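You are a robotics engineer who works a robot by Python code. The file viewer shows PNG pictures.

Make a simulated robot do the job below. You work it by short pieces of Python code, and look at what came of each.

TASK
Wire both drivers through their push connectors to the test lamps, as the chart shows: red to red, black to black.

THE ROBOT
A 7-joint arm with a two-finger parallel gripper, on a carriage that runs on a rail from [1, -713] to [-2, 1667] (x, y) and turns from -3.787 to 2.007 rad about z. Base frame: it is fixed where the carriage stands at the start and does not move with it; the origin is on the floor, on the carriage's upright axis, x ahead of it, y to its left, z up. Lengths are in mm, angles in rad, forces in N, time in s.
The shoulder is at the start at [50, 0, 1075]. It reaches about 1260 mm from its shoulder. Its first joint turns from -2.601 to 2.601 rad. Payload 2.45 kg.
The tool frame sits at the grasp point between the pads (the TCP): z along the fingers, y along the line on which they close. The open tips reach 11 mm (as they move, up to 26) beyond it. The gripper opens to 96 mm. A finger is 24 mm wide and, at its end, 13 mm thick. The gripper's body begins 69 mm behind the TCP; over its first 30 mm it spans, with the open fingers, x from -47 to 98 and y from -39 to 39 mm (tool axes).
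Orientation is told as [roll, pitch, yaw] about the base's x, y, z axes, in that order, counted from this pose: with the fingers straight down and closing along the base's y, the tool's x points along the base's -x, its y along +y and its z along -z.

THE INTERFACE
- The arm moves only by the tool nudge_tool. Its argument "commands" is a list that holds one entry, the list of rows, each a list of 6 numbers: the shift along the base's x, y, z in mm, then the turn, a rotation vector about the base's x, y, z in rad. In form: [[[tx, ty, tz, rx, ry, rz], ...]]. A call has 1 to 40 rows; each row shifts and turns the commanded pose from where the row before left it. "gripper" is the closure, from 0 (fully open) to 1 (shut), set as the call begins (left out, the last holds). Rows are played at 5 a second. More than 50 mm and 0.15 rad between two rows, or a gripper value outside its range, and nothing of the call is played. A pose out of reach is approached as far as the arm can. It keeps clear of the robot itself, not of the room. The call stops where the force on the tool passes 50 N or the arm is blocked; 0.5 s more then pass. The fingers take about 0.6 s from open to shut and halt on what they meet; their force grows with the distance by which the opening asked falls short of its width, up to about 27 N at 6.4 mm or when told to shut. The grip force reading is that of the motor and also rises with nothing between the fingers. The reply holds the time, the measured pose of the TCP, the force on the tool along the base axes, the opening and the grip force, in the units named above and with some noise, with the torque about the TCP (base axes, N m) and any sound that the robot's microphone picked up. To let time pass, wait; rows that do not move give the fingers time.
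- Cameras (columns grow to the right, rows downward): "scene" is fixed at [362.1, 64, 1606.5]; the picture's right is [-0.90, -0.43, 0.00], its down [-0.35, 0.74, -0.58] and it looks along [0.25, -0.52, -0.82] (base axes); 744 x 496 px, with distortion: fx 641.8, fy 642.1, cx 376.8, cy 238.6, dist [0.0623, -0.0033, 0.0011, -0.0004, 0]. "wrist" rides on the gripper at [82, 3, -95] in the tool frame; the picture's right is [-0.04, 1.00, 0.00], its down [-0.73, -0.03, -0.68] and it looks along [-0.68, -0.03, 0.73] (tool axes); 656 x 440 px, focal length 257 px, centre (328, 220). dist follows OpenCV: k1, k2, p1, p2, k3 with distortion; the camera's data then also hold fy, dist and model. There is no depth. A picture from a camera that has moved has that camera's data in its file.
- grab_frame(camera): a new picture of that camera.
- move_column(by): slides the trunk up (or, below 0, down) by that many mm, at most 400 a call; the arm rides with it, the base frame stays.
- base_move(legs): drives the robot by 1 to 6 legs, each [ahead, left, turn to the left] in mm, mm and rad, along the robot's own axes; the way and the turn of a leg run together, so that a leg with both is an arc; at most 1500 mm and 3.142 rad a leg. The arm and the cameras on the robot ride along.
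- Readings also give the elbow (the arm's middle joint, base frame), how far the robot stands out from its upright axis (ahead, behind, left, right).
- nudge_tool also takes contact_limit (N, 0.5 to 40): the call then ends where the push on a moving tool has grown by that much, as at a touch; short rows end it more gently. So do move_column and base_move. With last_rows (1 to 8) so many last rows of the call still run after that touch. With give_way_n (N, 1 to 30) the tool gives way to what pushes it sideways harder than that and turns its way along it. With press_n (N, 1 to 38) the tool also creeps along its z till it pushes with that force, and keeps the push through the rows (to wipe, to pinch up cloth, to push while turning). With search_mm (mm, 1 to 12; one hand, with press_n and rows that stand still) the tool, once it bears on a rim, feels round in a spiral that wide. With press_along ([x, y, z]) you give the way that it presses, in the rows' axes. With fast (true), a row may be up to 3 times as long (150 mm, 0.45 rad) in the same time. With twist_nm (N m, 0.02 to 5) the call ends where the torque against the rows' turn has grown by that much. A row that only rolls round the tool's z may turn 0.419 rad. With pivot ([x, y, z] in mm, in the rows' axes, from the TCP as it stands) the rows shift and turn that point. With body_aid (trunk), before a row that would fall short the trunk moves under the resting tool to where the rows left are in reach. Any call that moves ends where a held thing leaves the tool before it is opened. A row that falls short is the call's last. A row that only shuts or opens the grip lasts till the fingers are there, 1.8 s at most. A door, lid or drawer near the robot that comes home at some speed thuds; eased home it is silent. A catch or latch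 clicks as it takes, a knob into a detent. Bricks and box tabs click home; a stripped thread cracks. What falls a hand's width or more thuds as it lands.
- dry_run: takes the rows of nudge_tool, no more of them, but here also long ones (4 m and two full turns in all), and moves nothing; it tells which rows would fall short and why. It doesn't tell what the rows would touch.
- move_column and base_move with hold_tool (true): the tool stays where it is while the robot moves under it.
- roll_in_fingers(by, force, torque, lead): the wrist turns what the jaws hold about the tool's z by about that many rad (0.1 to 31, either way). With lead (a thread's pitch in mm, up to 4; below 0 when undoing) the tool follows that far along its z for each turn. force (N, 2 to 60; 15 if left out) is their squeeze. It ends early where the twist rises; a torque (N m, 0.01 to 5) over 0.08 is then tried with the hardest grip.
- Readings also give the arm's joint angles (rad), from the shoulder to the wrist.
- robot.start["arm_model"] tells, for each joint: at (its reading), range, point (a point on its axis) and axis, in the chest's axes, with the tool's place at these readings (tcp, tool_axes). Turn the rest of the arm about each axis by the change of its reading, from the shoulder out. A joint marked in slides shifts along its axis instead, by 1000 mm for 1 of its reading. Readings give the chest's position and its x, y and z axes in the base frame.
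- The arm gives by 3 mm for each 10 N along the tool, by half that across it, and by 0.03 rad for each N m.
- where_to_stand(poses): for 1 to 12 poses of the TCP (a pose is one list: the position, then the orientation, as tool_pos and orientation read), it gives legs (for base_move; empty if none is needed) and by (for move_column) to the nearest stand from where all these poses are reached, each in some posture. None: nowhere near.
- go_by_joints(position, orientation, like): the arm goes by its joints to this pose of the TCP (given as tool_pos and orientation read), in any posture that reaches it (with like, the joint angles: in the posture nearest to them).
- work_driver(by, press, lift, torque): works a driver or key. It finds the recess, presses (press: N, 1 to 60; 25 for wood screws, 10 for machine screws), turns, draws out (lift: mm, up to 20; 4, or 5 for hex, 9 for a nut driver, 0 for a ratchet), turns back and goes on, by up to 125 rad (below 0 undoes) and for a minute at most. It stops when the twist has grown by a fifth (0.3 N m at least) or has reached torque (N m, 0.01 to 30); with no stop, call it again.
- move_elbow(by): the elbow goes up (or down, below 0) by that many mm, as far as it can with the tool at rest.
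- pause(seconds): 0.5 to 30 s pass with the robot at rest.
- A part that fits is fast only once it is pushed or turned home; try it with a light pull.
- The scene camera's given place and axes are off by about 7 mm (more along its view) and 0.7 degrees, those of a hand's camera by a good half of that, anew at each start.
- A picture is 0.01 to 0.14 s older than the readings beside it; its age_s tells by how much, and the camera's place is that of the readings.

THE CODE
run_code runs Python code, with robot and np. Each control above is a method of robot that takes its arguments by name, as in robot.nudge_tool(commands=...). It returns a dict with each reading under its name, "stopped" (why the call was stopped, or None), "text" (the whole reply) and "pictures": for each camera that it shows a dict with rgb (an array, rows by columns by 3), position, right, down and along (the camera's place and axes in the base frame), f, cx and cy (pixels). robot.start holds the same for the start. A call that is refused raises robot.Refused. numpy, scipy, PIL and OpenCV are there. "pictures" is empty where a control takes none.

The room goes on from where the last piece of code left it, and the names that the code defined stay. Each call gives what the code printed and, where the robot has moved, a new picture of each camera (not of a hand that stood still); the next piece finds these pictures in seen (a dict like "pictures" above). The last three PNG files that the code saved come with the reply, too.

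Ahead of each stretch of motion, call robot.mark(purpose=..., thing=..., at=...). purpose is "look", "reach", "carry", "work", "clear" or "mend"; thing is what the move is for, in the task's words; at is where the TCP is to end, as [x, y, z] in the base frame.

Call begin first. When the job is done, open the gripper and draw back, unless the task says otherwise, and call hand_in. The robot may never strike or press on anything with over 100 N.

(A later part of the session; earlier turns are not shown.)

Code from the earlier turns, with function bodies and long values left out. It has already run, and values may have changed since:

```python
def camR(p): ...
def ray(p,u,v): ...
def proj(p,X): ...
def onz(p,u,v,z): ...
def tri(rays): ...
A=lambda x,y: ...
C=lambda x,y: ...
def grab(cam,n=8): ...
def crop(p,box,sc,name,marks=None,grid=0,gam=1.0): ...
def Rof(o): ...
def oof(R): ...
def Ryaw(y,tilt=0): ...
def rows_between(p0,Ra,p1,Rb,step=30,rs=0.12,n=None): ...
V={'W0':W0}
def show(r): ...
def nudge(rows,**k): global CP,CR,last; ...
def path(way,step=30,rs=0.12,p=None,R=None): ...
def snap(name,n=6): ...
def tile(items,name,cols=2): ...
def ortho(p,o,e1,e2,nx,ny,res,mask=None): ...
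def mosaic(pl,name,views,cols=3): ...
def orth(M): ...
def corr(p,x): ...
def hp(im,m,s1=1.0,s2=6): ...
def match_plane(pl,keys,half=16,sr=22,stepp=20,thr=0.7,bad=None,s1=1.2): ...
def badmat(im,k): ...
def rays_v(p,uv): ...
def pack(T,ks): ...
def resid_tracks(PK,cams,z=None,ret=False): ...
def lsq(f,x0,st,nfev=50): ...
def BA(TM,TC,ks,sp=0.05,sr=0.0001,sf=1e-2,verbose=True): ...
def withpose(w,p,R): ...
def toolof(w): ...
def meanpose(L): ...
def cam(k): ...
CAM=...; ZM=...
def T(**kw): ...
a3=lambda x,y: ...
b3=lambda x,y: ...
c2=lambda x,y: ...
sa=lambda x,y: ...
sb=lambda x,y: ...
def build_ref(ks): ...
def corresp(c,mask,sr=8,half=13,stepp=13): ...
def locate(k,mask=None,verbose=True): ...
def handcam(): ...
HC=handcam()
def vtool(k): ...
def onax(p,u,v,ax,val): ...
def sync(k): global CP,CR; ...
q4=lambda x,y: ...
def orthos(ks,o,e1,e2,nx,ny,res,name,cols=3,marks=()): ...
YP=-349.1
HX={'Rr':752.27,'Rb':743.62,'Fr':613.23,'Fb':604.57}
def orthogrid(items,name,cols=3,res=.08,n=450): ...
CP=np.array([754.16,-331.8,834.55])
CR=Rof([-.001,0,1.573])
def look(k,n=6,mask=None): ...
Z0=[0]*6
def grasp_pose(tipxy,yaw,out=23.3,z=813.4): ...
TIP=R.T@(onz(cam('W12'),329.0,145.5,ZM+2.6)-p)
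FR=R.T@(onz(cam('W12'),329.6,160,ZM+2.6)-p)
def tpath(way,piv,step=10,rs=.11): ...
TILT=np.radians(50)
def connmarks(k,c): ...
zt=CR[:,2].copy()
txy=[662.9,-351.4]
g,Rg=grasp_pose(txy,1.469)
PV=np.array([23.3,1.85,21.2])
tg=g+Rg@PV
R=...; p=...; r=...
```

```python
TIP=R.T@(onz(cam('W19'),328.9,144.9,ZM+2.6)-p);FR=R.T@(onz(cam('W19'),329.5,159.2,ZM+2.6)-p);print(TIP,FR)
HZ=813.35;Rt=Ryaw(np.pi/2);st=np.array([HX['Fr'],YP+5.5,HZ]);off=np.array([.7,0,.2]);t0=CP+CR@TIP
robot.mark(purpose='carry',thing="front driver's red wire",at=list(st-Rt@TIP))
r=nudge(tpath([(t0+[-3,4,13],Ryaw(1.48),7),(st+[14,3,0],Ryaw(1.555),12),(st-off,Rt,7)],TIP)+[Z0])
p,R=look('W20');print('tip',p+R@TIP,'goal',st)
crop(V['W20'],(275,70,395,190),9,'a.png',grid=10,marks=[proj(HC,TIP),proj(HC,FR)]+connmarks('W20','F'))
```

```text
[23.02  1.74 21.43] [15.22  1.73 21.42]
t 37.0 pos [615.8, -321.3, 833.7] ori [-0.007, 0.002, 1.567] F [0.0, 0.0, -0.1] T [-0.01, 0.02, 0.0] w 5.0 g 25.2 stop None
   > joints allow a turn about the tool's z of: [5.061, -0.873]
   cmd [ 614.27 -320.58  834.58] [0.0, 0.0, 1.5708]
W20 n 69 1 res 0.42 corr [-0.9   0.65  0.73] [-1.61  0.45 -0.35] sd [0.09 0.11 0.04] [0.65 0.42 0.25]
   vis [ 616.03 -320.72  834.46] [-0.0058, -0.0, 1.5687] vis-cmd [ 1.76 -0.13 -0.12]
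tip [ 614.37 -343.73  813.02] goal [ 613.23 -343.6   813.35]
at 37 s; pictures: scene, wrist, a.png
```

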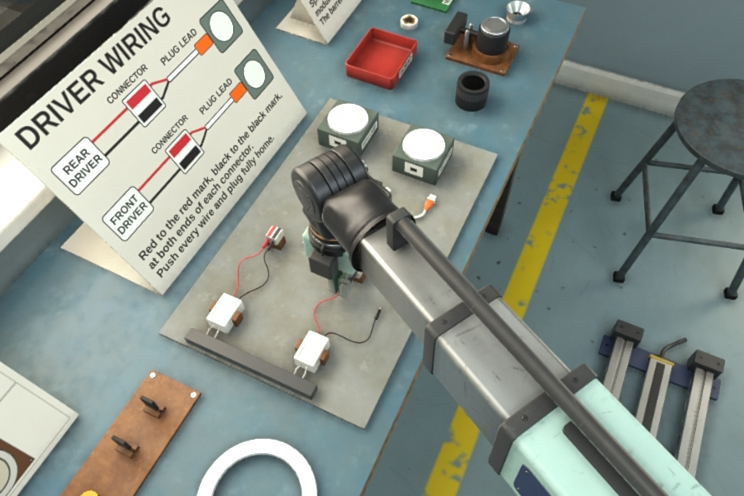

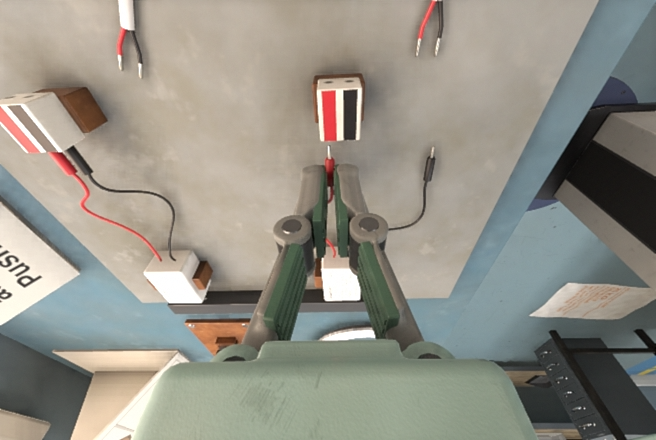

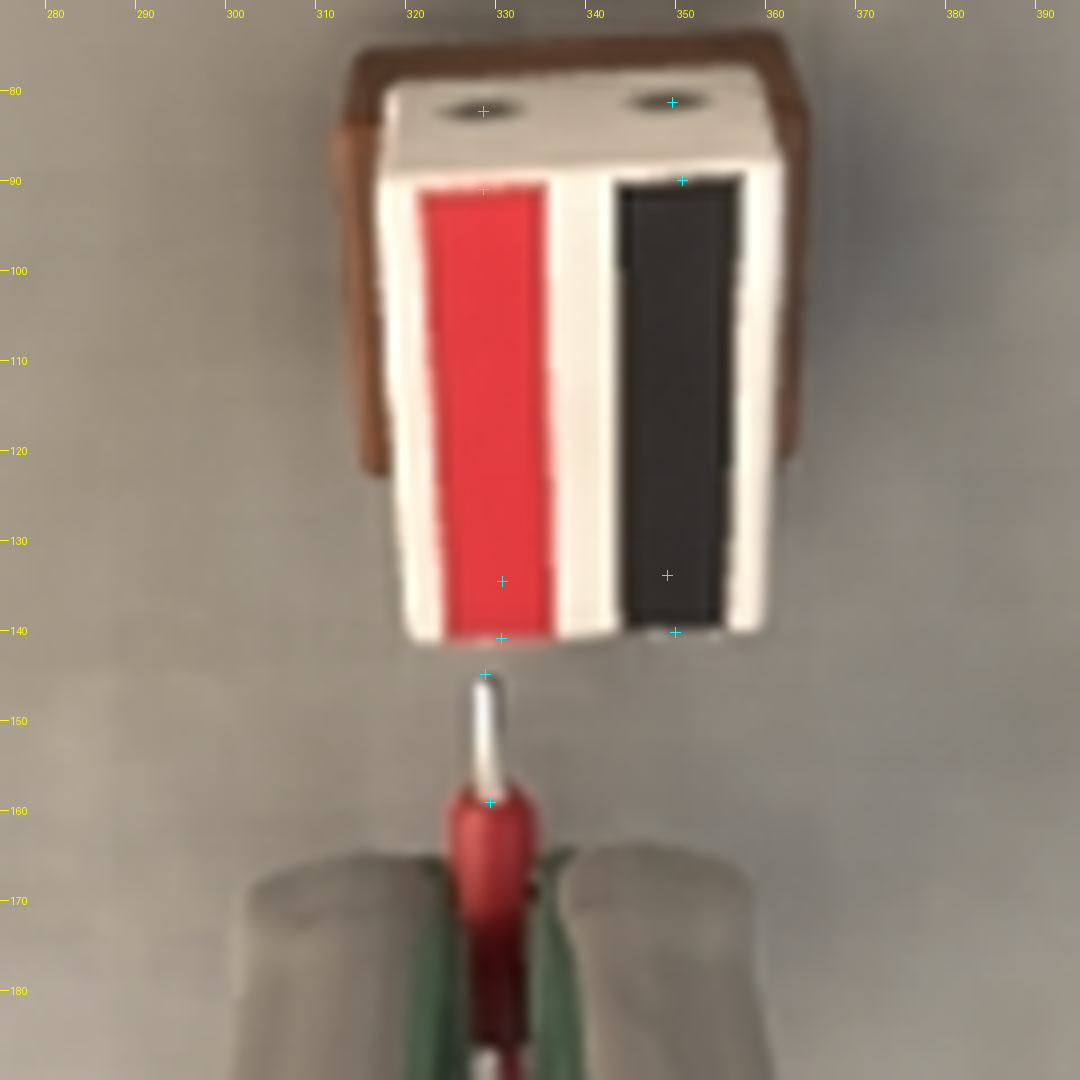

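```python
r=nudge([[-1.0,-3.2,.2,0,0,0],Z0])
p,R=look('W21');t=p+R@TIP;print('tip',t,'goal',st)
def push_pull(thing,dist,first,ka,kb,sgn=-1,lim=10,back=4.2):
    global p,R
    robot.mark(purpose='work',thing=thing,at=list(CP+[0,sgn*(dist-2.5),0]))
    n=int(round(dist/1.5));rows=[[0,sgn*dist/n,0,0,0,0] for i in range(n)];rows[0][0]+=first[0];rows[0][2]+=first[1]
    r=nudge(rows,contact_limit=lim)
    p,R=look(ka);print('tip',p+R@TIP)
    if 'heard' in r['text'] and not r['stopped'] and abs(r['force'][1])>4:
        r=nudge([[0,-sgn*back/3,0,0,0,0]]*3+[Z0]*2)
        p,R=look(kb);print('tip',p+R@TIP)
        tile([(V[ka],(280,100,380,200),7),(V[kb],(280,100,380,200),7)],'a.png')
    else: crop(V[ka],(270,80,390,200),9,'a.png',grid=10)
if np.hypot(t[0]-st[0],t[2]-st[2])<.7:
    push_pull("front driver's red wire",t[1]+356.5+2.6,((st[0]-t[0])*.7,(st[2]-t[2])*.7),'W22','W23')
```

```text
t 37.6 pos [614.7, -323.4, 834.4] ori [-0.007, 0.002, 1.567] F [0.5, -0.5, 0.3] T [0.0, -0.01, -0.01] w 5.0 g 24.9 stop None
   > joints allow a turn about the tool's z of: [5.061, -0.873]
   cmd [ 613.27 -323.78  834.78] [0.0, 0.0, 1.5708]
W21 n 63 1 res 0.38 corr [-0.33  1.19  0.32] [-1.49  0.78 -0.32] sd [0.08 0.11 0.04] [0.64 0.38 0.25]
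   vis [ 614.99 -323.25  834.43] [-0.0055, 0.0002, 1.5673] vis-cmd [ 1.72  0.53 -0.35]
tip [ 613.29 -346.27  813.  ] goal [ 613.23 -343.6   813.35]
t 39.8 pos [614.4, -334.5, 833.5] ori [-0.007, -0.005, 1.57] F [-0.2, 5.4, -0.2] T [0.13, -0.01, 0.01] w 5.0 g 25.6 stop None
   > joints allow a turn about the tool's z of: [5.061, -0.873]
   > heard: snap
   cmd [ 613.22 -336.62  835.02] [0.0, 0.0, 1.5708]
W22 n 64 3 res 0.38 corr [-0.29  0.8   0.11] [-0.49 -1.17  0.1 ] sd [0.07 0.11 0.03] [0.6  0.3  0.22]
   vis [ 614.8  -333.76  834.95] [-0.0075, -0.0046, 1.5685] vis-cmd [ 1.58  2.86 -0.07]
tip [ 613.17 -356.67  813.41]
t 40.8 pos [614.5, -334.3, 833.3] ori [-0.004, 0.006, 1.566] F [-0.1, -2.7, -0.5] T [-0.04, 0.01, 0.02] w 5.0 g 24.7 stop None
   > mean force: [0.17, -0.85, -0.33]
   > joints allow a turn about the tool's z of: [5.061, -0.873]
   cmd [ 613.22 -332.42  835.02] [0.0, 0.0, 1.5708]
W23 n 75 3 res 0.44 corr [-0.53  0.95 -0.41] [-0.9   0.35 -2.05] sd [0.07 0.1  0.03] [0.57 0.3  0.21]
   vis [ 614.86 -333.64  834.9 ] [-0.0059, 0.005, 1.5666] vis-cmd [ 1.63 -1.22 -0.12]
tip [ 613.15 -356.76  813.58]
at 41 s; pictures: scene, wrist, a.png
```

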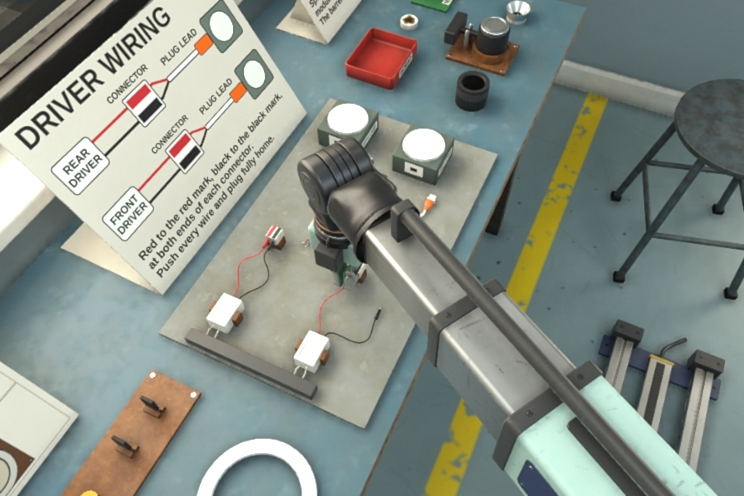

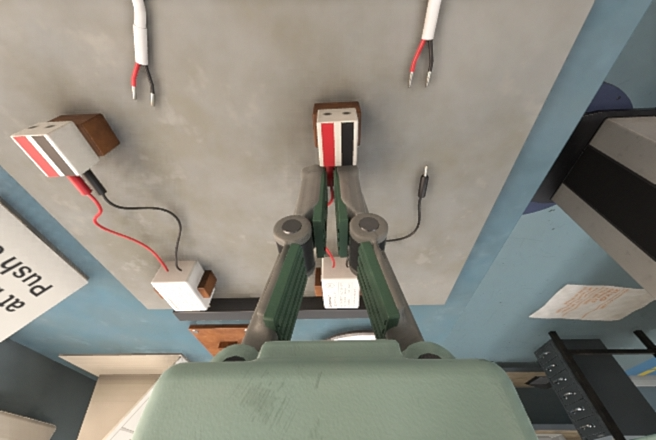

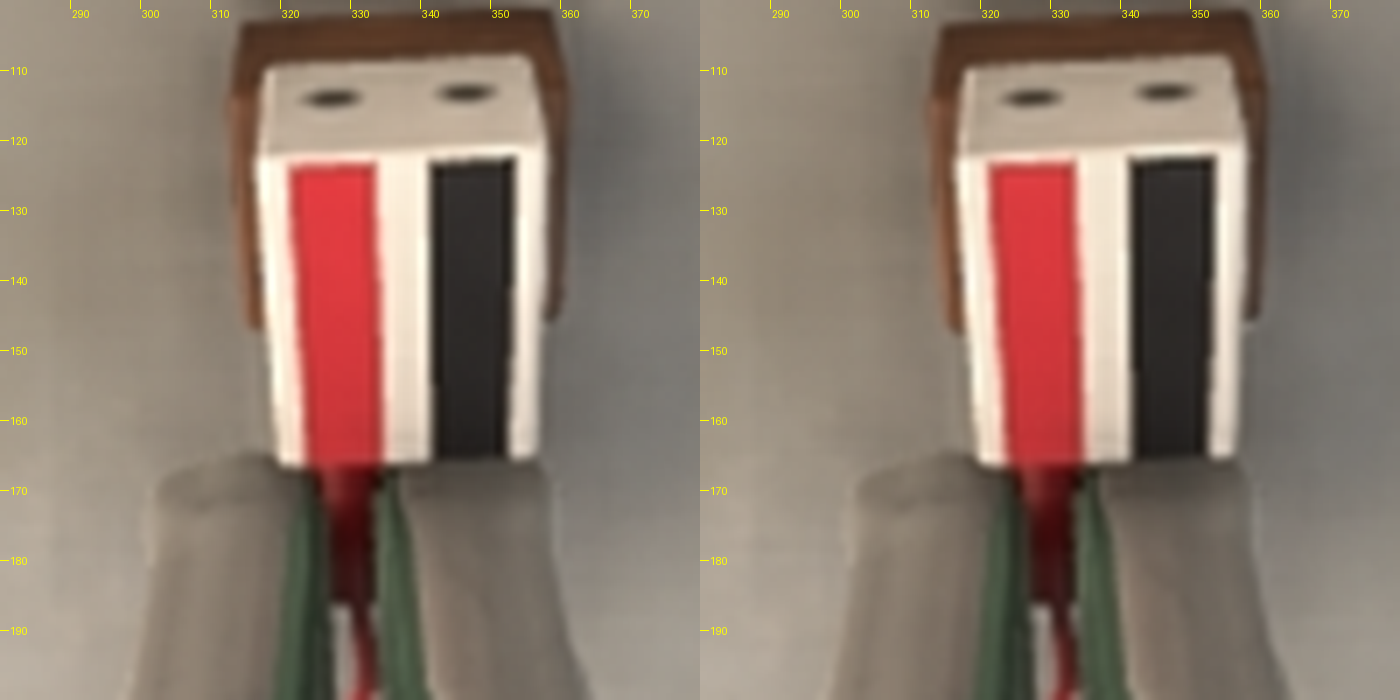

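```python
robot.mark(purpose='clear',thing="front driver's red wire",at=list(CP+[0,2,13]))
nudge([[0,-1.2,0,0,0,0],Z0,Z0,[0,1,5,0,0,0],[0,2,8,0,0,0]],gripper=0.86)
txy=[554.8,-330.5];g,Rg=grasp_pose(txy,1.633,z=813.3);g=g-[1.5,0,0]
robot.mark(purpose='reach',thing="front driver's black wire",at=list(g))
nudge(path([(g+[20,-7,33],Ryaw(1.61),15),(g+[3,-1,20],Rg,12),(g+[0,0,6],Rg,8)])+[Z0])
p,R=look('W24');th=R.T@(np.r_[txy,ZM+2.5]-p);print('tip in hand',th)
tile([(V['W24'],(280,115,380,215),7)],'a.png',1)
```

```text
t 42.4 pos [614.5, -331.5, 846.3] ori [-0.004, 0.005, 1.573] F [0.4, 0.5, -0.2] T [-0.01, 0.0, 0.03] w 12.8 g 0.0 stop None
   > joints allow a turn about the tool's z of: [5.061, -0.873]
   cmd [ 613.22 -330.62  848.02] [0.0, 0.0, 1.5708]
t 44.4 pos [556.5, -306.6, 819.0] ori [-0.005, 0.001, 1.636] F [-0.9, 0.8, -0.4] T [0.0, 0.0, -0.03] w 12.8 g 0.1 stop None
   > joints allow a turn about the tool's z of: [5.061, -0.698]
   cmd [ 553.7  -307.13  819.3 ] [0.0, 0.0, 1.633]
W24 n 51 0 res 0.33 corr [-0.35  0.85 -0.01] [-0.88  0.73  1.65] sd [0.23 0.11 0.14] [0.64 1.23 0.75]
   vis [ 555.81 -306.19  818.93] [-0.0037, -0.0006, 1.6348] vis-cmd [ 2.12  0.94 -0.37]
tip in hand [24.21  2.67 26.84]
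at 44 s; pictures: scene, wrist, a.png
```

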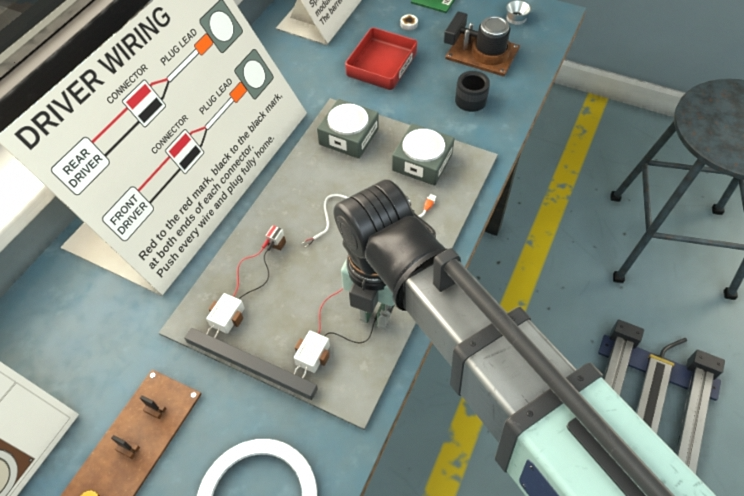

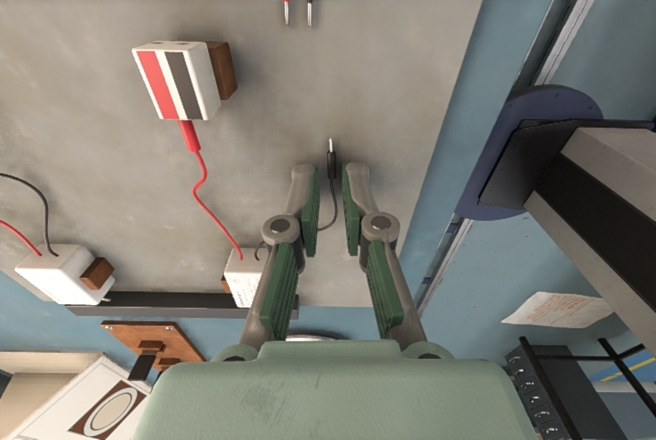

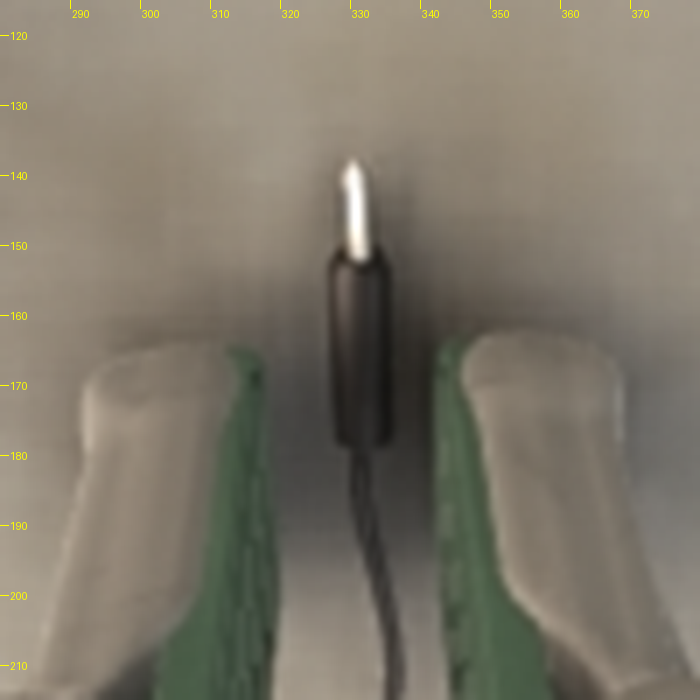

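```python
r=nudge([[-.5,-.4,-3.5,0,0,0],[-.2,-.1,-2.5,0,0,0],Z0])
p,R=look('W25')
if abs(r['force'][2])<2.5 and p[2]<814.2:
    r=nudge([Z0]*3,gripper=1.0)
    p,R=look('W26')
    tile([(V['W25'],(295,130,365,210),10),(V['W26'],(295,130,365,210),10)],'a.png')
    crop(V['W26'],(110,40,240,170),7,'b.png',grid=10,marks=connmarks('W26','F'))
```

```text
t 45.2 pos [554.1, -308.4, 812.4] ori [-0.005, 0.001, 1.636] F [0.7, 0.4, 0.1] T [0.02, 0.02, 0.02] w 12.8 g 0.1 stop None
   > joints allow a turn about the tool's z of: [5.061, -0.698]
   cmd [ 553.   -307.63  813.3 ] [0.0, 0.0, 1.633]
W25 n 52 0 res 0.32 corr [-0.62  1.99  0.25] [-0.99  0.47 -0.05] sd [0.23 0.12 0.14] [0.79 1.28 0.81]
   vis [ 554.61 -306.6   813.04] [-0.0048, 0.0004, 1.6354] vis-cmd [ 1.61  1.03 -0.26]
t 46.1 pos [554.3, -308.4, 811.1] ori [-0.005, 0.001, 1.636] F [0.4, 0.0, 0.4] T [0.05, 0.03, 0.01] w 5.1 g 25.4 stop None
   > mean force: [-0.1, 0.0, -0.06]
   > joints allow a turn about the tool's z of: [5.061, -0.698]
   cmd [ 553.   -307.63  813.3 ] [0.0, 0.0, 1.633]
W26 n 50 0 res 0.28 corr [-1.25  1.94  0.37] [-1.24  0.89  0.34] sd [0.22 0.11 0.13] [0.83 1.25 0.76]
   vis [ 555.12 -307.13  812.87] [-0.0039, -0.0004, 1.6357] vis-cmd [ 2.13  0.5  -0.43]
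at 46 s; pictures: scene, wrist, a.png, b.png
```

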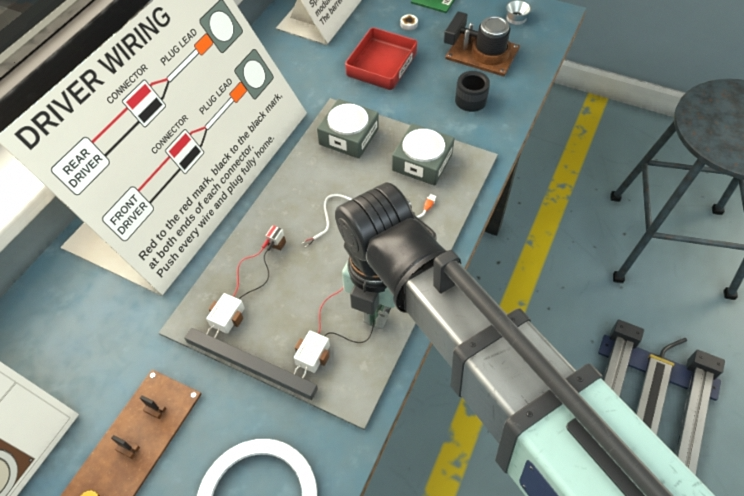

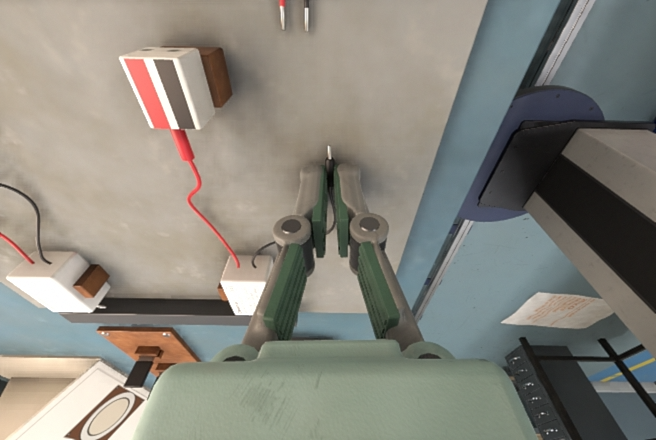

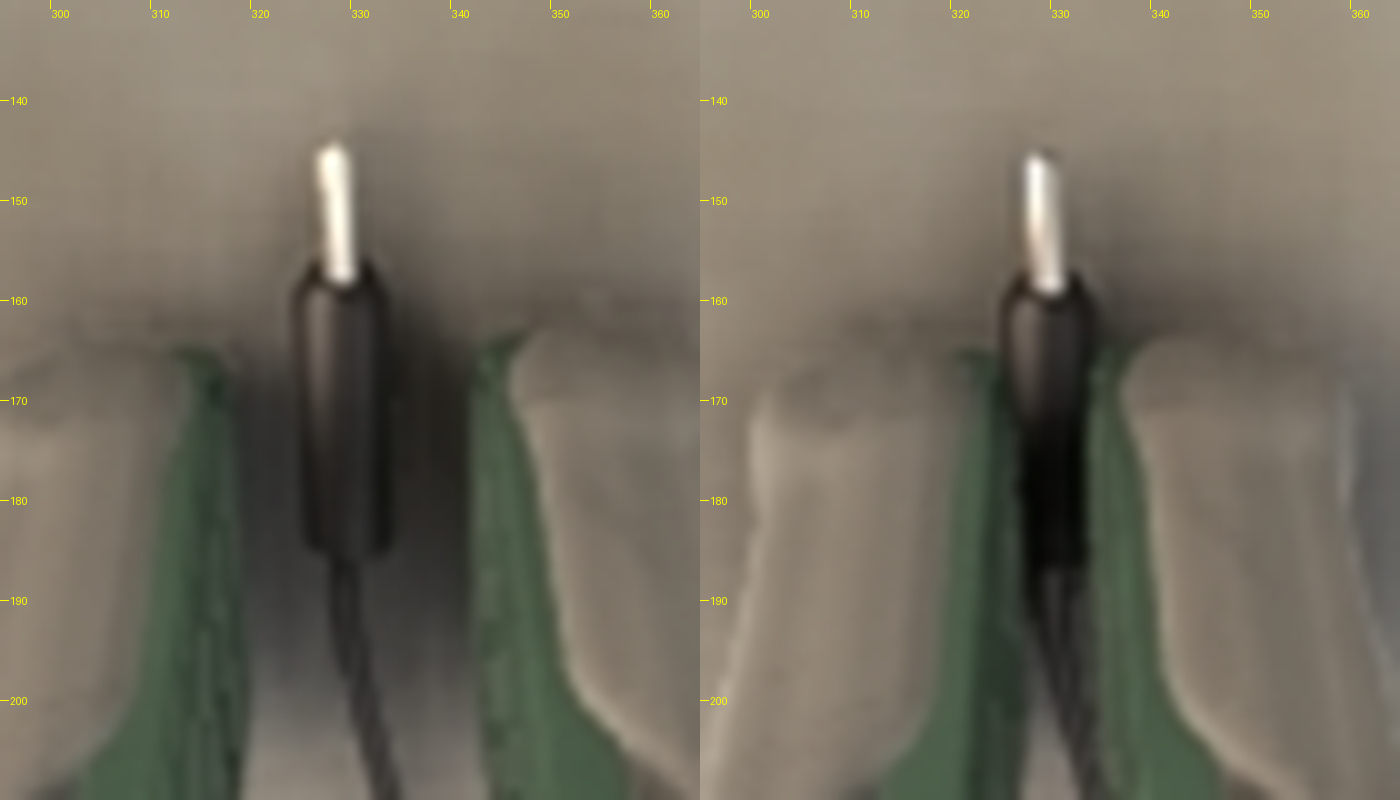

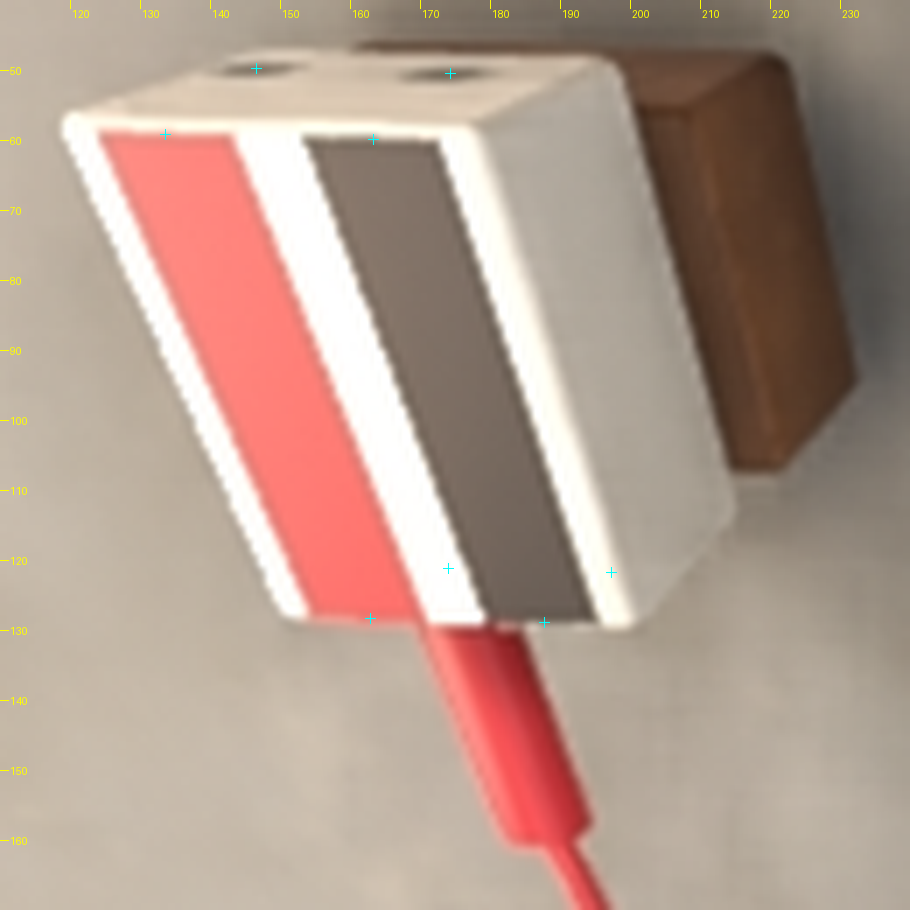

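```python
TIP=onax(HC,329.1,144.8,2,20.95);FR=onax(HC,329.8,159.3,2,20.95);print(TIP,FR)
Rt=Ryaw(np.pi/2,TILT);st=np.array([HX['Fb']+.05,YP+5.5,813.45]);off=np.array([2.3,.3,2.1]);t0=CP+CR@TIP
rows=tpath([(t0+[2,0,10],Ryaw(1.62,.05),6),(t0+[20,-5,24],Ryaw(1.59,.5)),(st-off-Rt[:,2]*8+[0,1,0],Rt),(st-off,Rt,4)],TIP)+[Z0]
d=robot.dry_run(commands=[[[float(x) for x in r] for r in rows]])['text'];print(d)
if 'every row' in d:
    robot.mark(purpose='carry',thing="front driver's black wire",at=list(st-Rt@TIP))
    r=nudge(rows)
    p,R=look('W27');print('tip',p+R@TIP,'goal',st)
    crop(V['W27'],(270,70,390,190),9,'a.png',grid=10,marks=[proj(HC,TIP),proj(HC,FR)]+connmarks('W27','F'))
```

```text
[23.3   1.85 20.95] [15.42  1.89 20.95]
every row is in reach
t 49.4 pos [588.1, -320.9, 825.0] ori [-0.879, 0.005, 1.573] F [-0.5, 0.2, 0.4] T [-0.01, -0.01, 0.0] w 4.6 g 26.3 stop None
   > joints allow a turn about the tool's z of: [5.585, -0.175]
   cmd [ 587.46 -320.6   826.23] [-0.8727, -0.0, 1.5708]
W27 n 22 172 res 0.07 corr [-4.12  1.09 -0.01] [0.1  1.25 0.11] sd [0.06 0.05 0.05] [0.23 0.17 0.15]
   vis [ 590.19 -320.08  828.69] [-0.8792, 0.0057, 1.5722] vis-cmd [2.73 0.52 2.46]
tip [ 605.18 -343.44  814.04] goal [ 604.62 -343.6   813.45]
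at 49 s; pictures: scene, wrist, a.png
```

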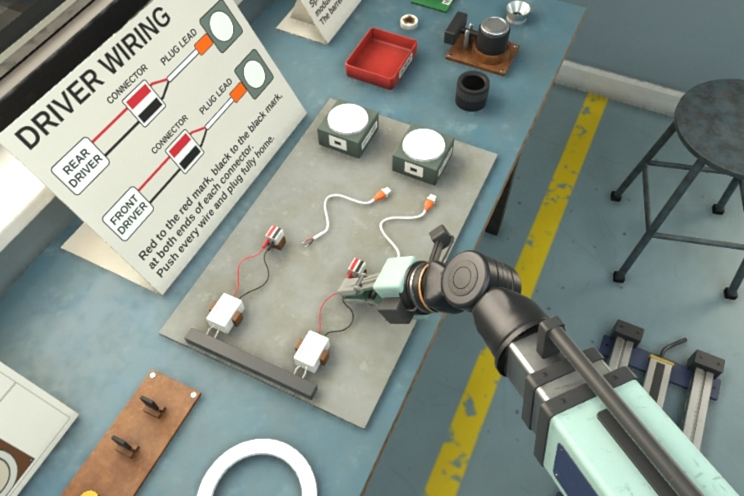

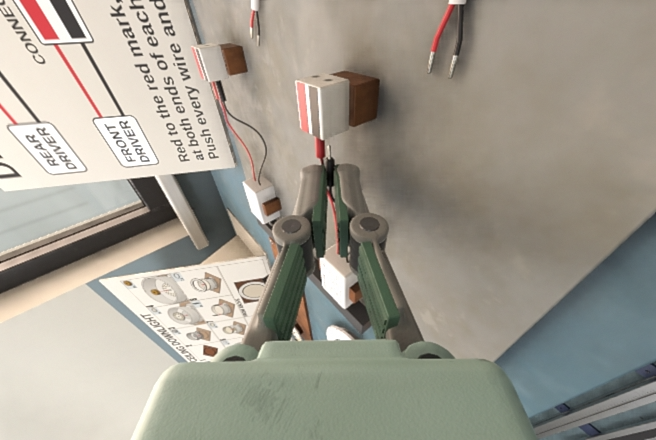

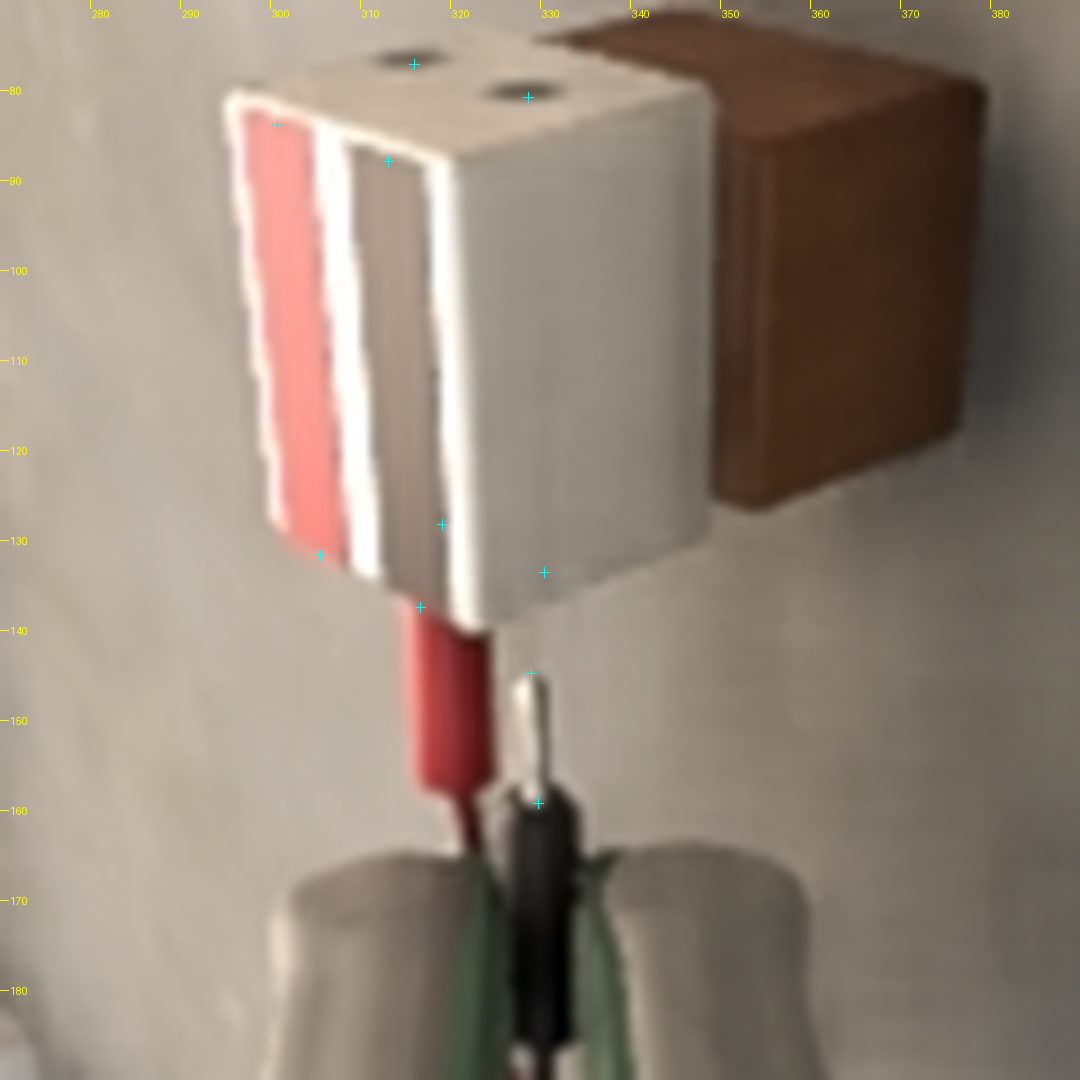

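```python
r=nudge([[-.5,-3.0,-.45,0,0,0],Z0])
p,R=look('W28');t=p+R@TIP;st[2]=813.55;print('tip',t,'goal',st)
if np.hypot(t[0]-st[0],t[2]-st[2])<.75:
    push_pull("front driver's black wire",t[1]+356.5+2.7,((st[0]-t[0])*.7,(st[2]-t[2])*.7),'W29','W30')
```

```text
t 49.9 pos [586.9, -322.7, 824.2] ori [-0.879, 0.003, 1.573] F [0.7, 0.4, 0.4] T [-0.02, -0.02, -0.01] w 4.6 g 25.2 stop None
   > joints allow a turn about the tool's z of: [5.585, -0.175]
   cmd [ 586.96 -323.6   825.78] [-0.8727, -0.0, 1.5708]
W28 n 28 172 res 0.07 corr [-4.71  0.93 -0.1 ] [-0.67  1.58 -0.63] sd [0.06 0.05 0.05] [0.23 0.16 0.16]
   vis [ 589.43 -322.75  828.51] [-0.8789, 0.005, 1.5728] vis-cmd [2.47 0.85 2.73]
tip [ 604.43 -346.1   813.84] goal [ 604.62 -343.6   813.55]
t 52.0 pos [589.0, -334.8, 824.8] ori [-0.88, -0.002, 1.576] F [0.4, 6.1, 1.0] T [0.08, 0.0, 0.11] w 4.6 g 25.3 stop None
   > joints allow a turn about the tool's z of: [5.585, -0.175]
   > heard: snap
   cmd [ 587.09 -336.7   825.58] [-0.8727, -0.0, 1.5708]
W29 n 35 182 res 0.07 corr [-3.59  1.33  0.28] [ 0.96  1.32 -0.29] sd [0.05 0.05 0.05] [0.22 0.15 0.15]
   vis [ 589.69 -333.82  828.23] [-0.8786, 0.0015, 1.5768] vis-cmd [2.6  2.88 2.65]
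tip [ 604.78 -357.05  813.48]
t 53.1 pos [589.1, -334.8, 824.7] ori [-0.88, 0.005, 1.571] F [0.6, -2.8, 1.4] T [-0.03, -0.04, -0.03] w 4.6 g 25.3 stop None
   > mean force: [1.86, -1.21, 1.81]
   > joints allow a turn about the tool's z of: [5.585, -0.175]
   cmd [ 587.09 -332.5   825.58] [-0.8727, -0.0, 1.5708]
W30 n 34 187 res 0.09 corr [-3.73  0.98 -0.82] [ 0.57  1.14 -1.09] sd [0.05 0.05 0.06] [0.22 0.15 0.15]
   vis [ 589.58 -334.04  828.18] [-0.8802, 0.007, 1.5714] vis-cmd [ 2.5  -1.53  2.61]
tip [ 604.57 -357.43  813.58]
at 53 s; pictures: scene, wrist, a.png
```

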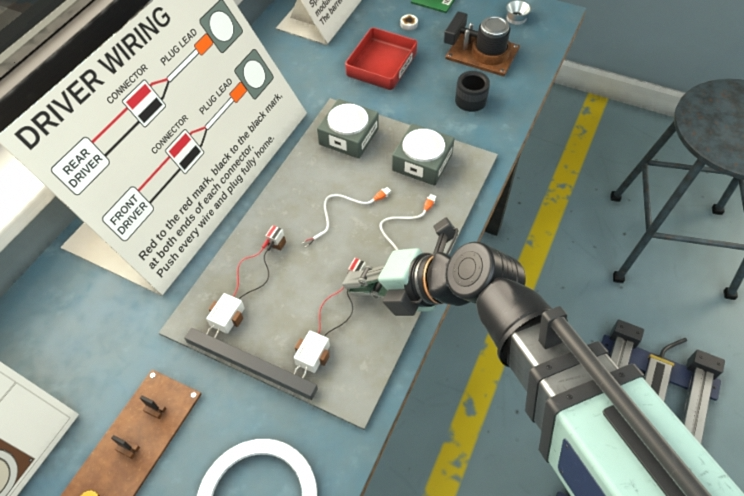

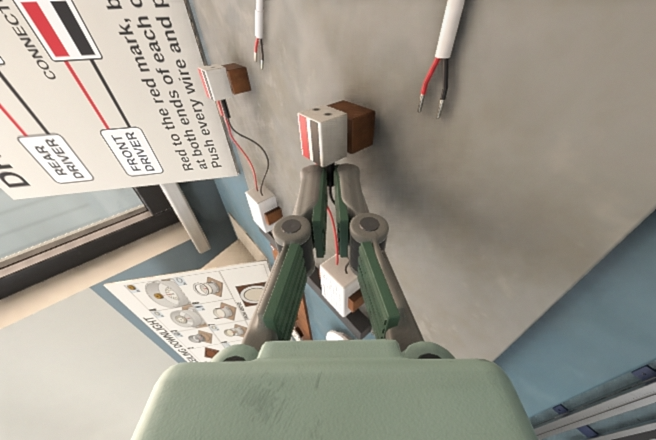

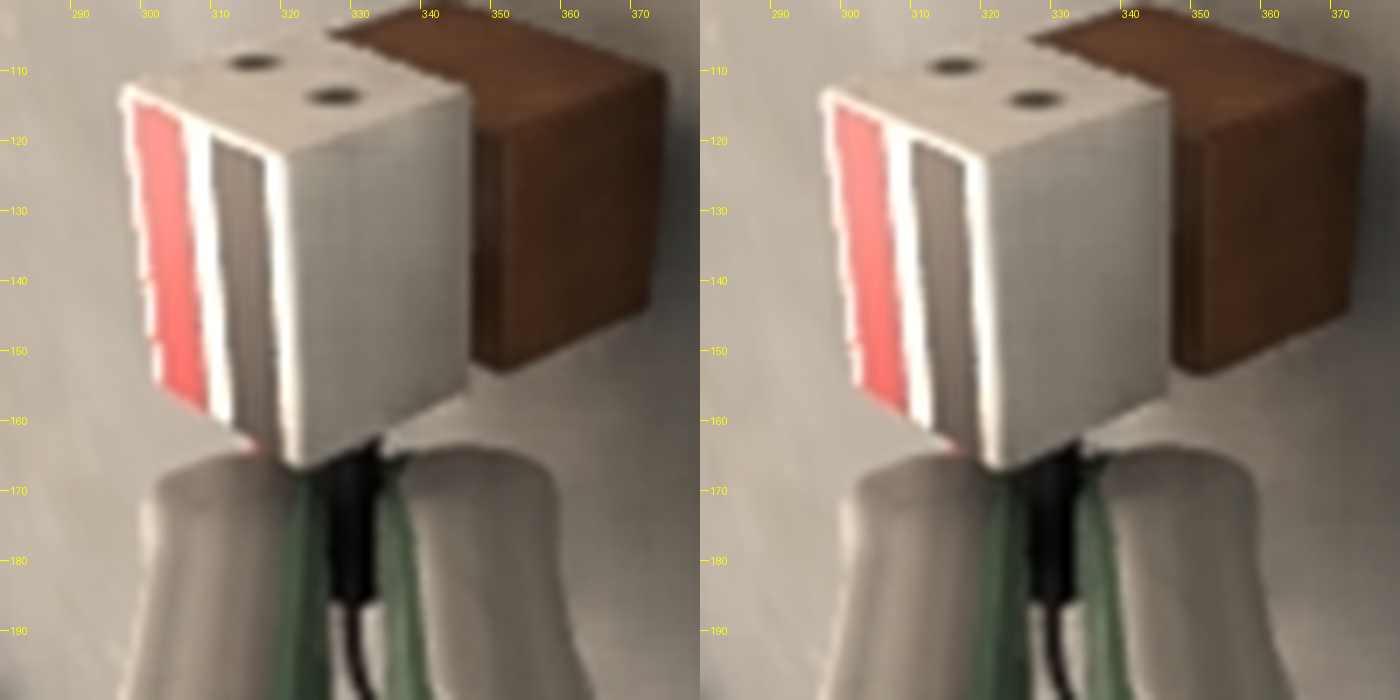

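```python
z=ZM+2.7
orthogrid([('W2',(568,-398,z)),('W23',(568,-398,z)),('W30',(568,-398,z)),('W3',(700,-396,z)),('W19',(700,-396,z)),('W16',(700,-396,z))],'a.png',res=.13)
tile([(V['W23'],(395,25,455,95),7),(V['W30'],(405,55,465,125),7),(V['W19'],(195,55,255,125),7),(V['W16'],(410,60,470,130),7)],'b.png')
z=ZM+5
orthogrid([('W1',(559,-533,z)),('W0',(559,-533,z)),('S0',(559,-533,z)),('W1',(633,-518,z)),('W0',(633,-518,z)),('S0',(633,-518,z))],'c.png',res=.12)
```

```text
at 53 s; pictures: a.png, b.png, c.png
```

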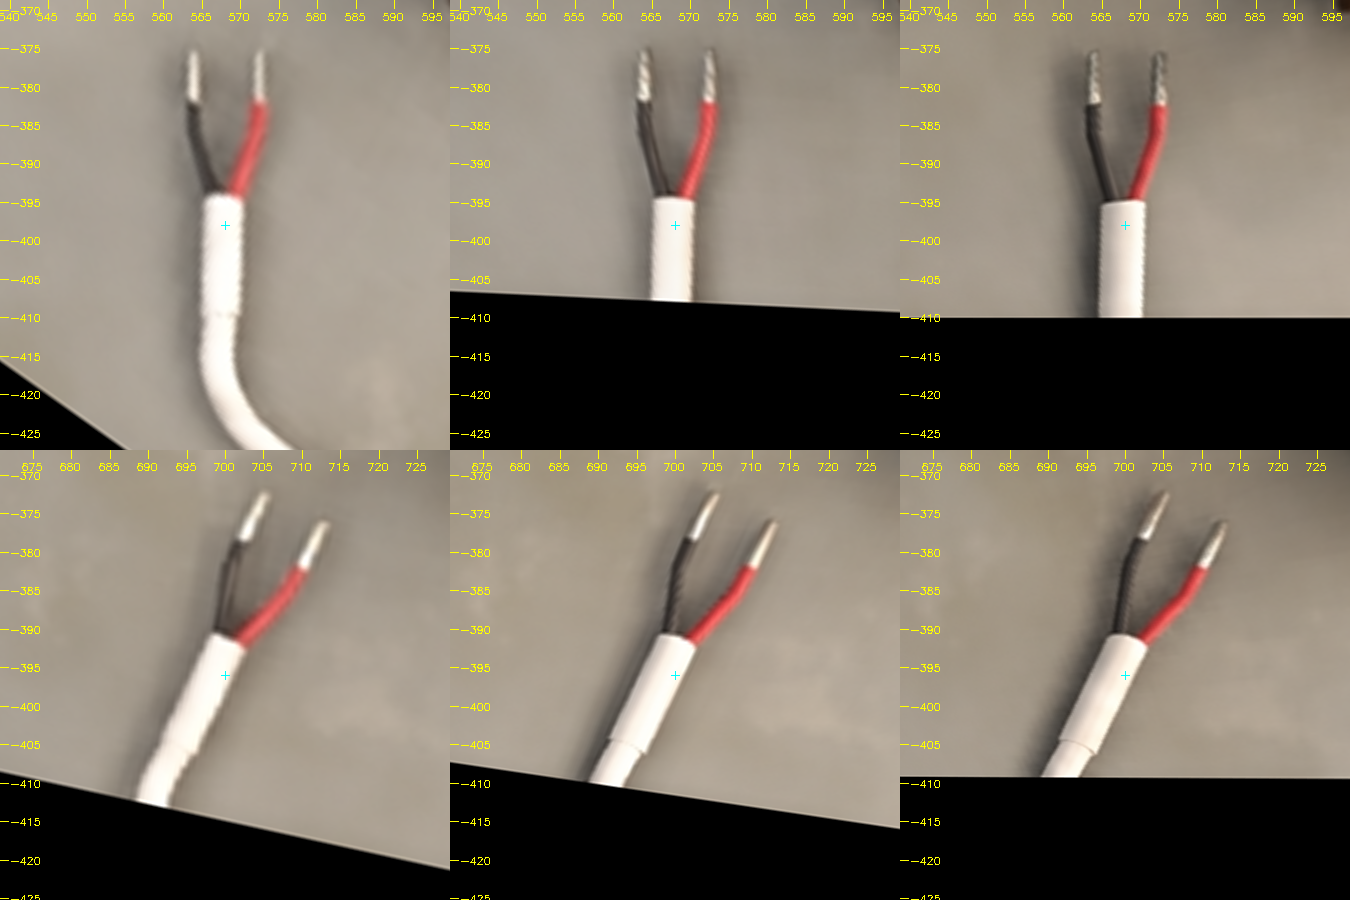

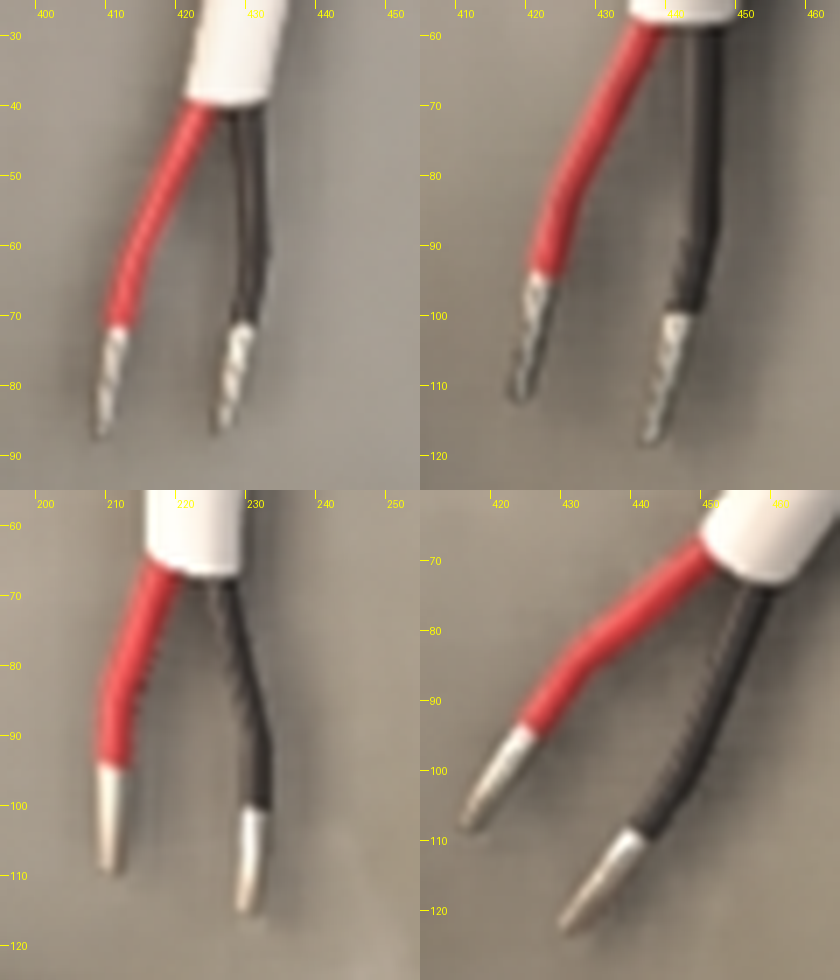

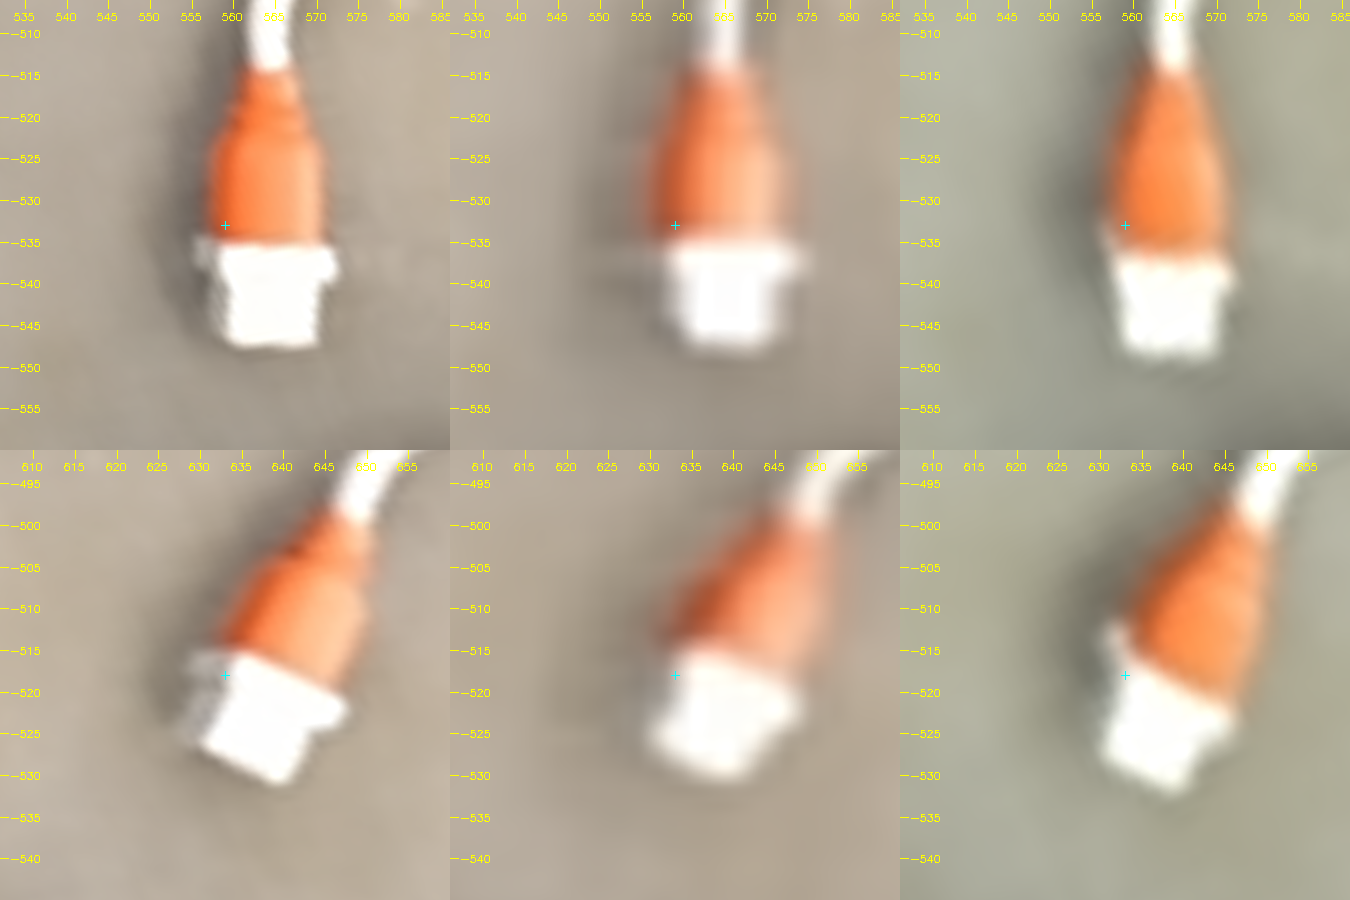

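```python
def fitoff():
    A_=[];b_=[]
    for k in CAM:
        if k[0]!='W': continue
        p,R=vtool(k);A_.append(np.c_[np.eye(3),R]);b_.append(p-np.array(V[k]['rd']['tool_pos']))
    x=np.linalg.lstsq(np.vstack(A_+[np.eye(6)*.2]),np.r_[np.concatenate(b_),np.zeros(6)],rcond=None)[0];print('off',x,'rms',np.std(np.vstack(A_)@x-np.concatenate(b_)));return x
OF=fitoff()
zt=CR[:,2].copy()
robot.mark(purpose='clear',thing="front driver's black wire",at=list(CP-zt*13+[0,1,0]))
nudge([[0,-1.3,0,0,0,0],Z0,Z0,list(-zt*5+[0,1,0])+[0]*3,list(-zt*8+[0,1.5,0])+[0]*3],gripper=0.86)
txy=[709.15,-373.95];g,Rg=grasp_pose(txy,-2.028,out=31.5);PF=np.array([0,1.8,23.6])
dof=(Rg-Ryaw(1.57))@OF[3:]+[.3,0,0];print(g,dof)
tg=g+Rg@PF-dof
rows=tpath([([600,-343,843],Ryaw(1.2,.5),14),([625,-370,853],Ryaw(.3),14),([670,-392,838],Ryaw(-1.2),14),(tg+[0,0,20],Rg,14),(tg+[0,0,8],Rg,7)],PF,rs=.14)+[Z0]
d=robot.dry_run(commands=[[[float(x) for x in r] for r in rows]])['text'];print(len(rows),d)
if 'every row' in d:
    robot.mark(purpose='reach',thing="rear plug lead's wire ends",at=list(g))
    nudge(rows)
    p,R=look('W31');th=R.T@(np.r_[txy,ZM+2.7]-p);print('tip in hand',th)
    crop(V['W31'],(250,80,410,240),7,'a.png',grid=10,marks=proj(cam('W31'),[[705.3,-372,ZM+2.7],[713,-375.9,ZM+2.7],[693.9,-405,ZM+2.7]]))
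```

```text
off [-2.02  0.61  3.83 -0.32 -1.76  3.07] rms 0.6219680224381733
t 54.6 pos [579.4, -332.5, 831.7] ori [-0.878, 0.001, 1.571] F [-0.1, 0.9, -1.1] T [-0.01, 0.0, 0.01] w 12.9 g 0.1 stop None
   > joints allow a turn about the tool's z of: [5.585, -0.175]
   cmd [ 577.13 -331.3   833.94] [-0.8727, -0.0, 1.5708]
[ 693.58 -401.4   813.4 ] [-3.19  0.16  0.  ]
32 every row is in reach
t 61.3 pos [698.4, -401.9, 819.5] ori [-0.007, 0.003, -2.03] F [-0.2, 0.2, 0.3] T [-0.03, 0.01, -0.01] w 12.9 g 0.1 stop None
   > joints allow a turn about the tool's z of: [1.396, -4.363]
   cmd [ 696.77 -401.56  821.4 ] [0.0, 0.0, -2.028]
W31 n 83 0 res 0.45 corr [-4.86  1.19 -1.05] [ 0.19  1.73 -0.83] sd [0.07 0.09 0.03] [0.52 0.31 0.18]
   vis [ 694.03 -399.79  820.79] [-0.0058, 0.0032, -2.0281] vis-cmd [-2.75  1.77 -0.61]
tip in hand [29.77  2.33 28.61]
at 61 s; pictures: scene, wrist, a.png
```

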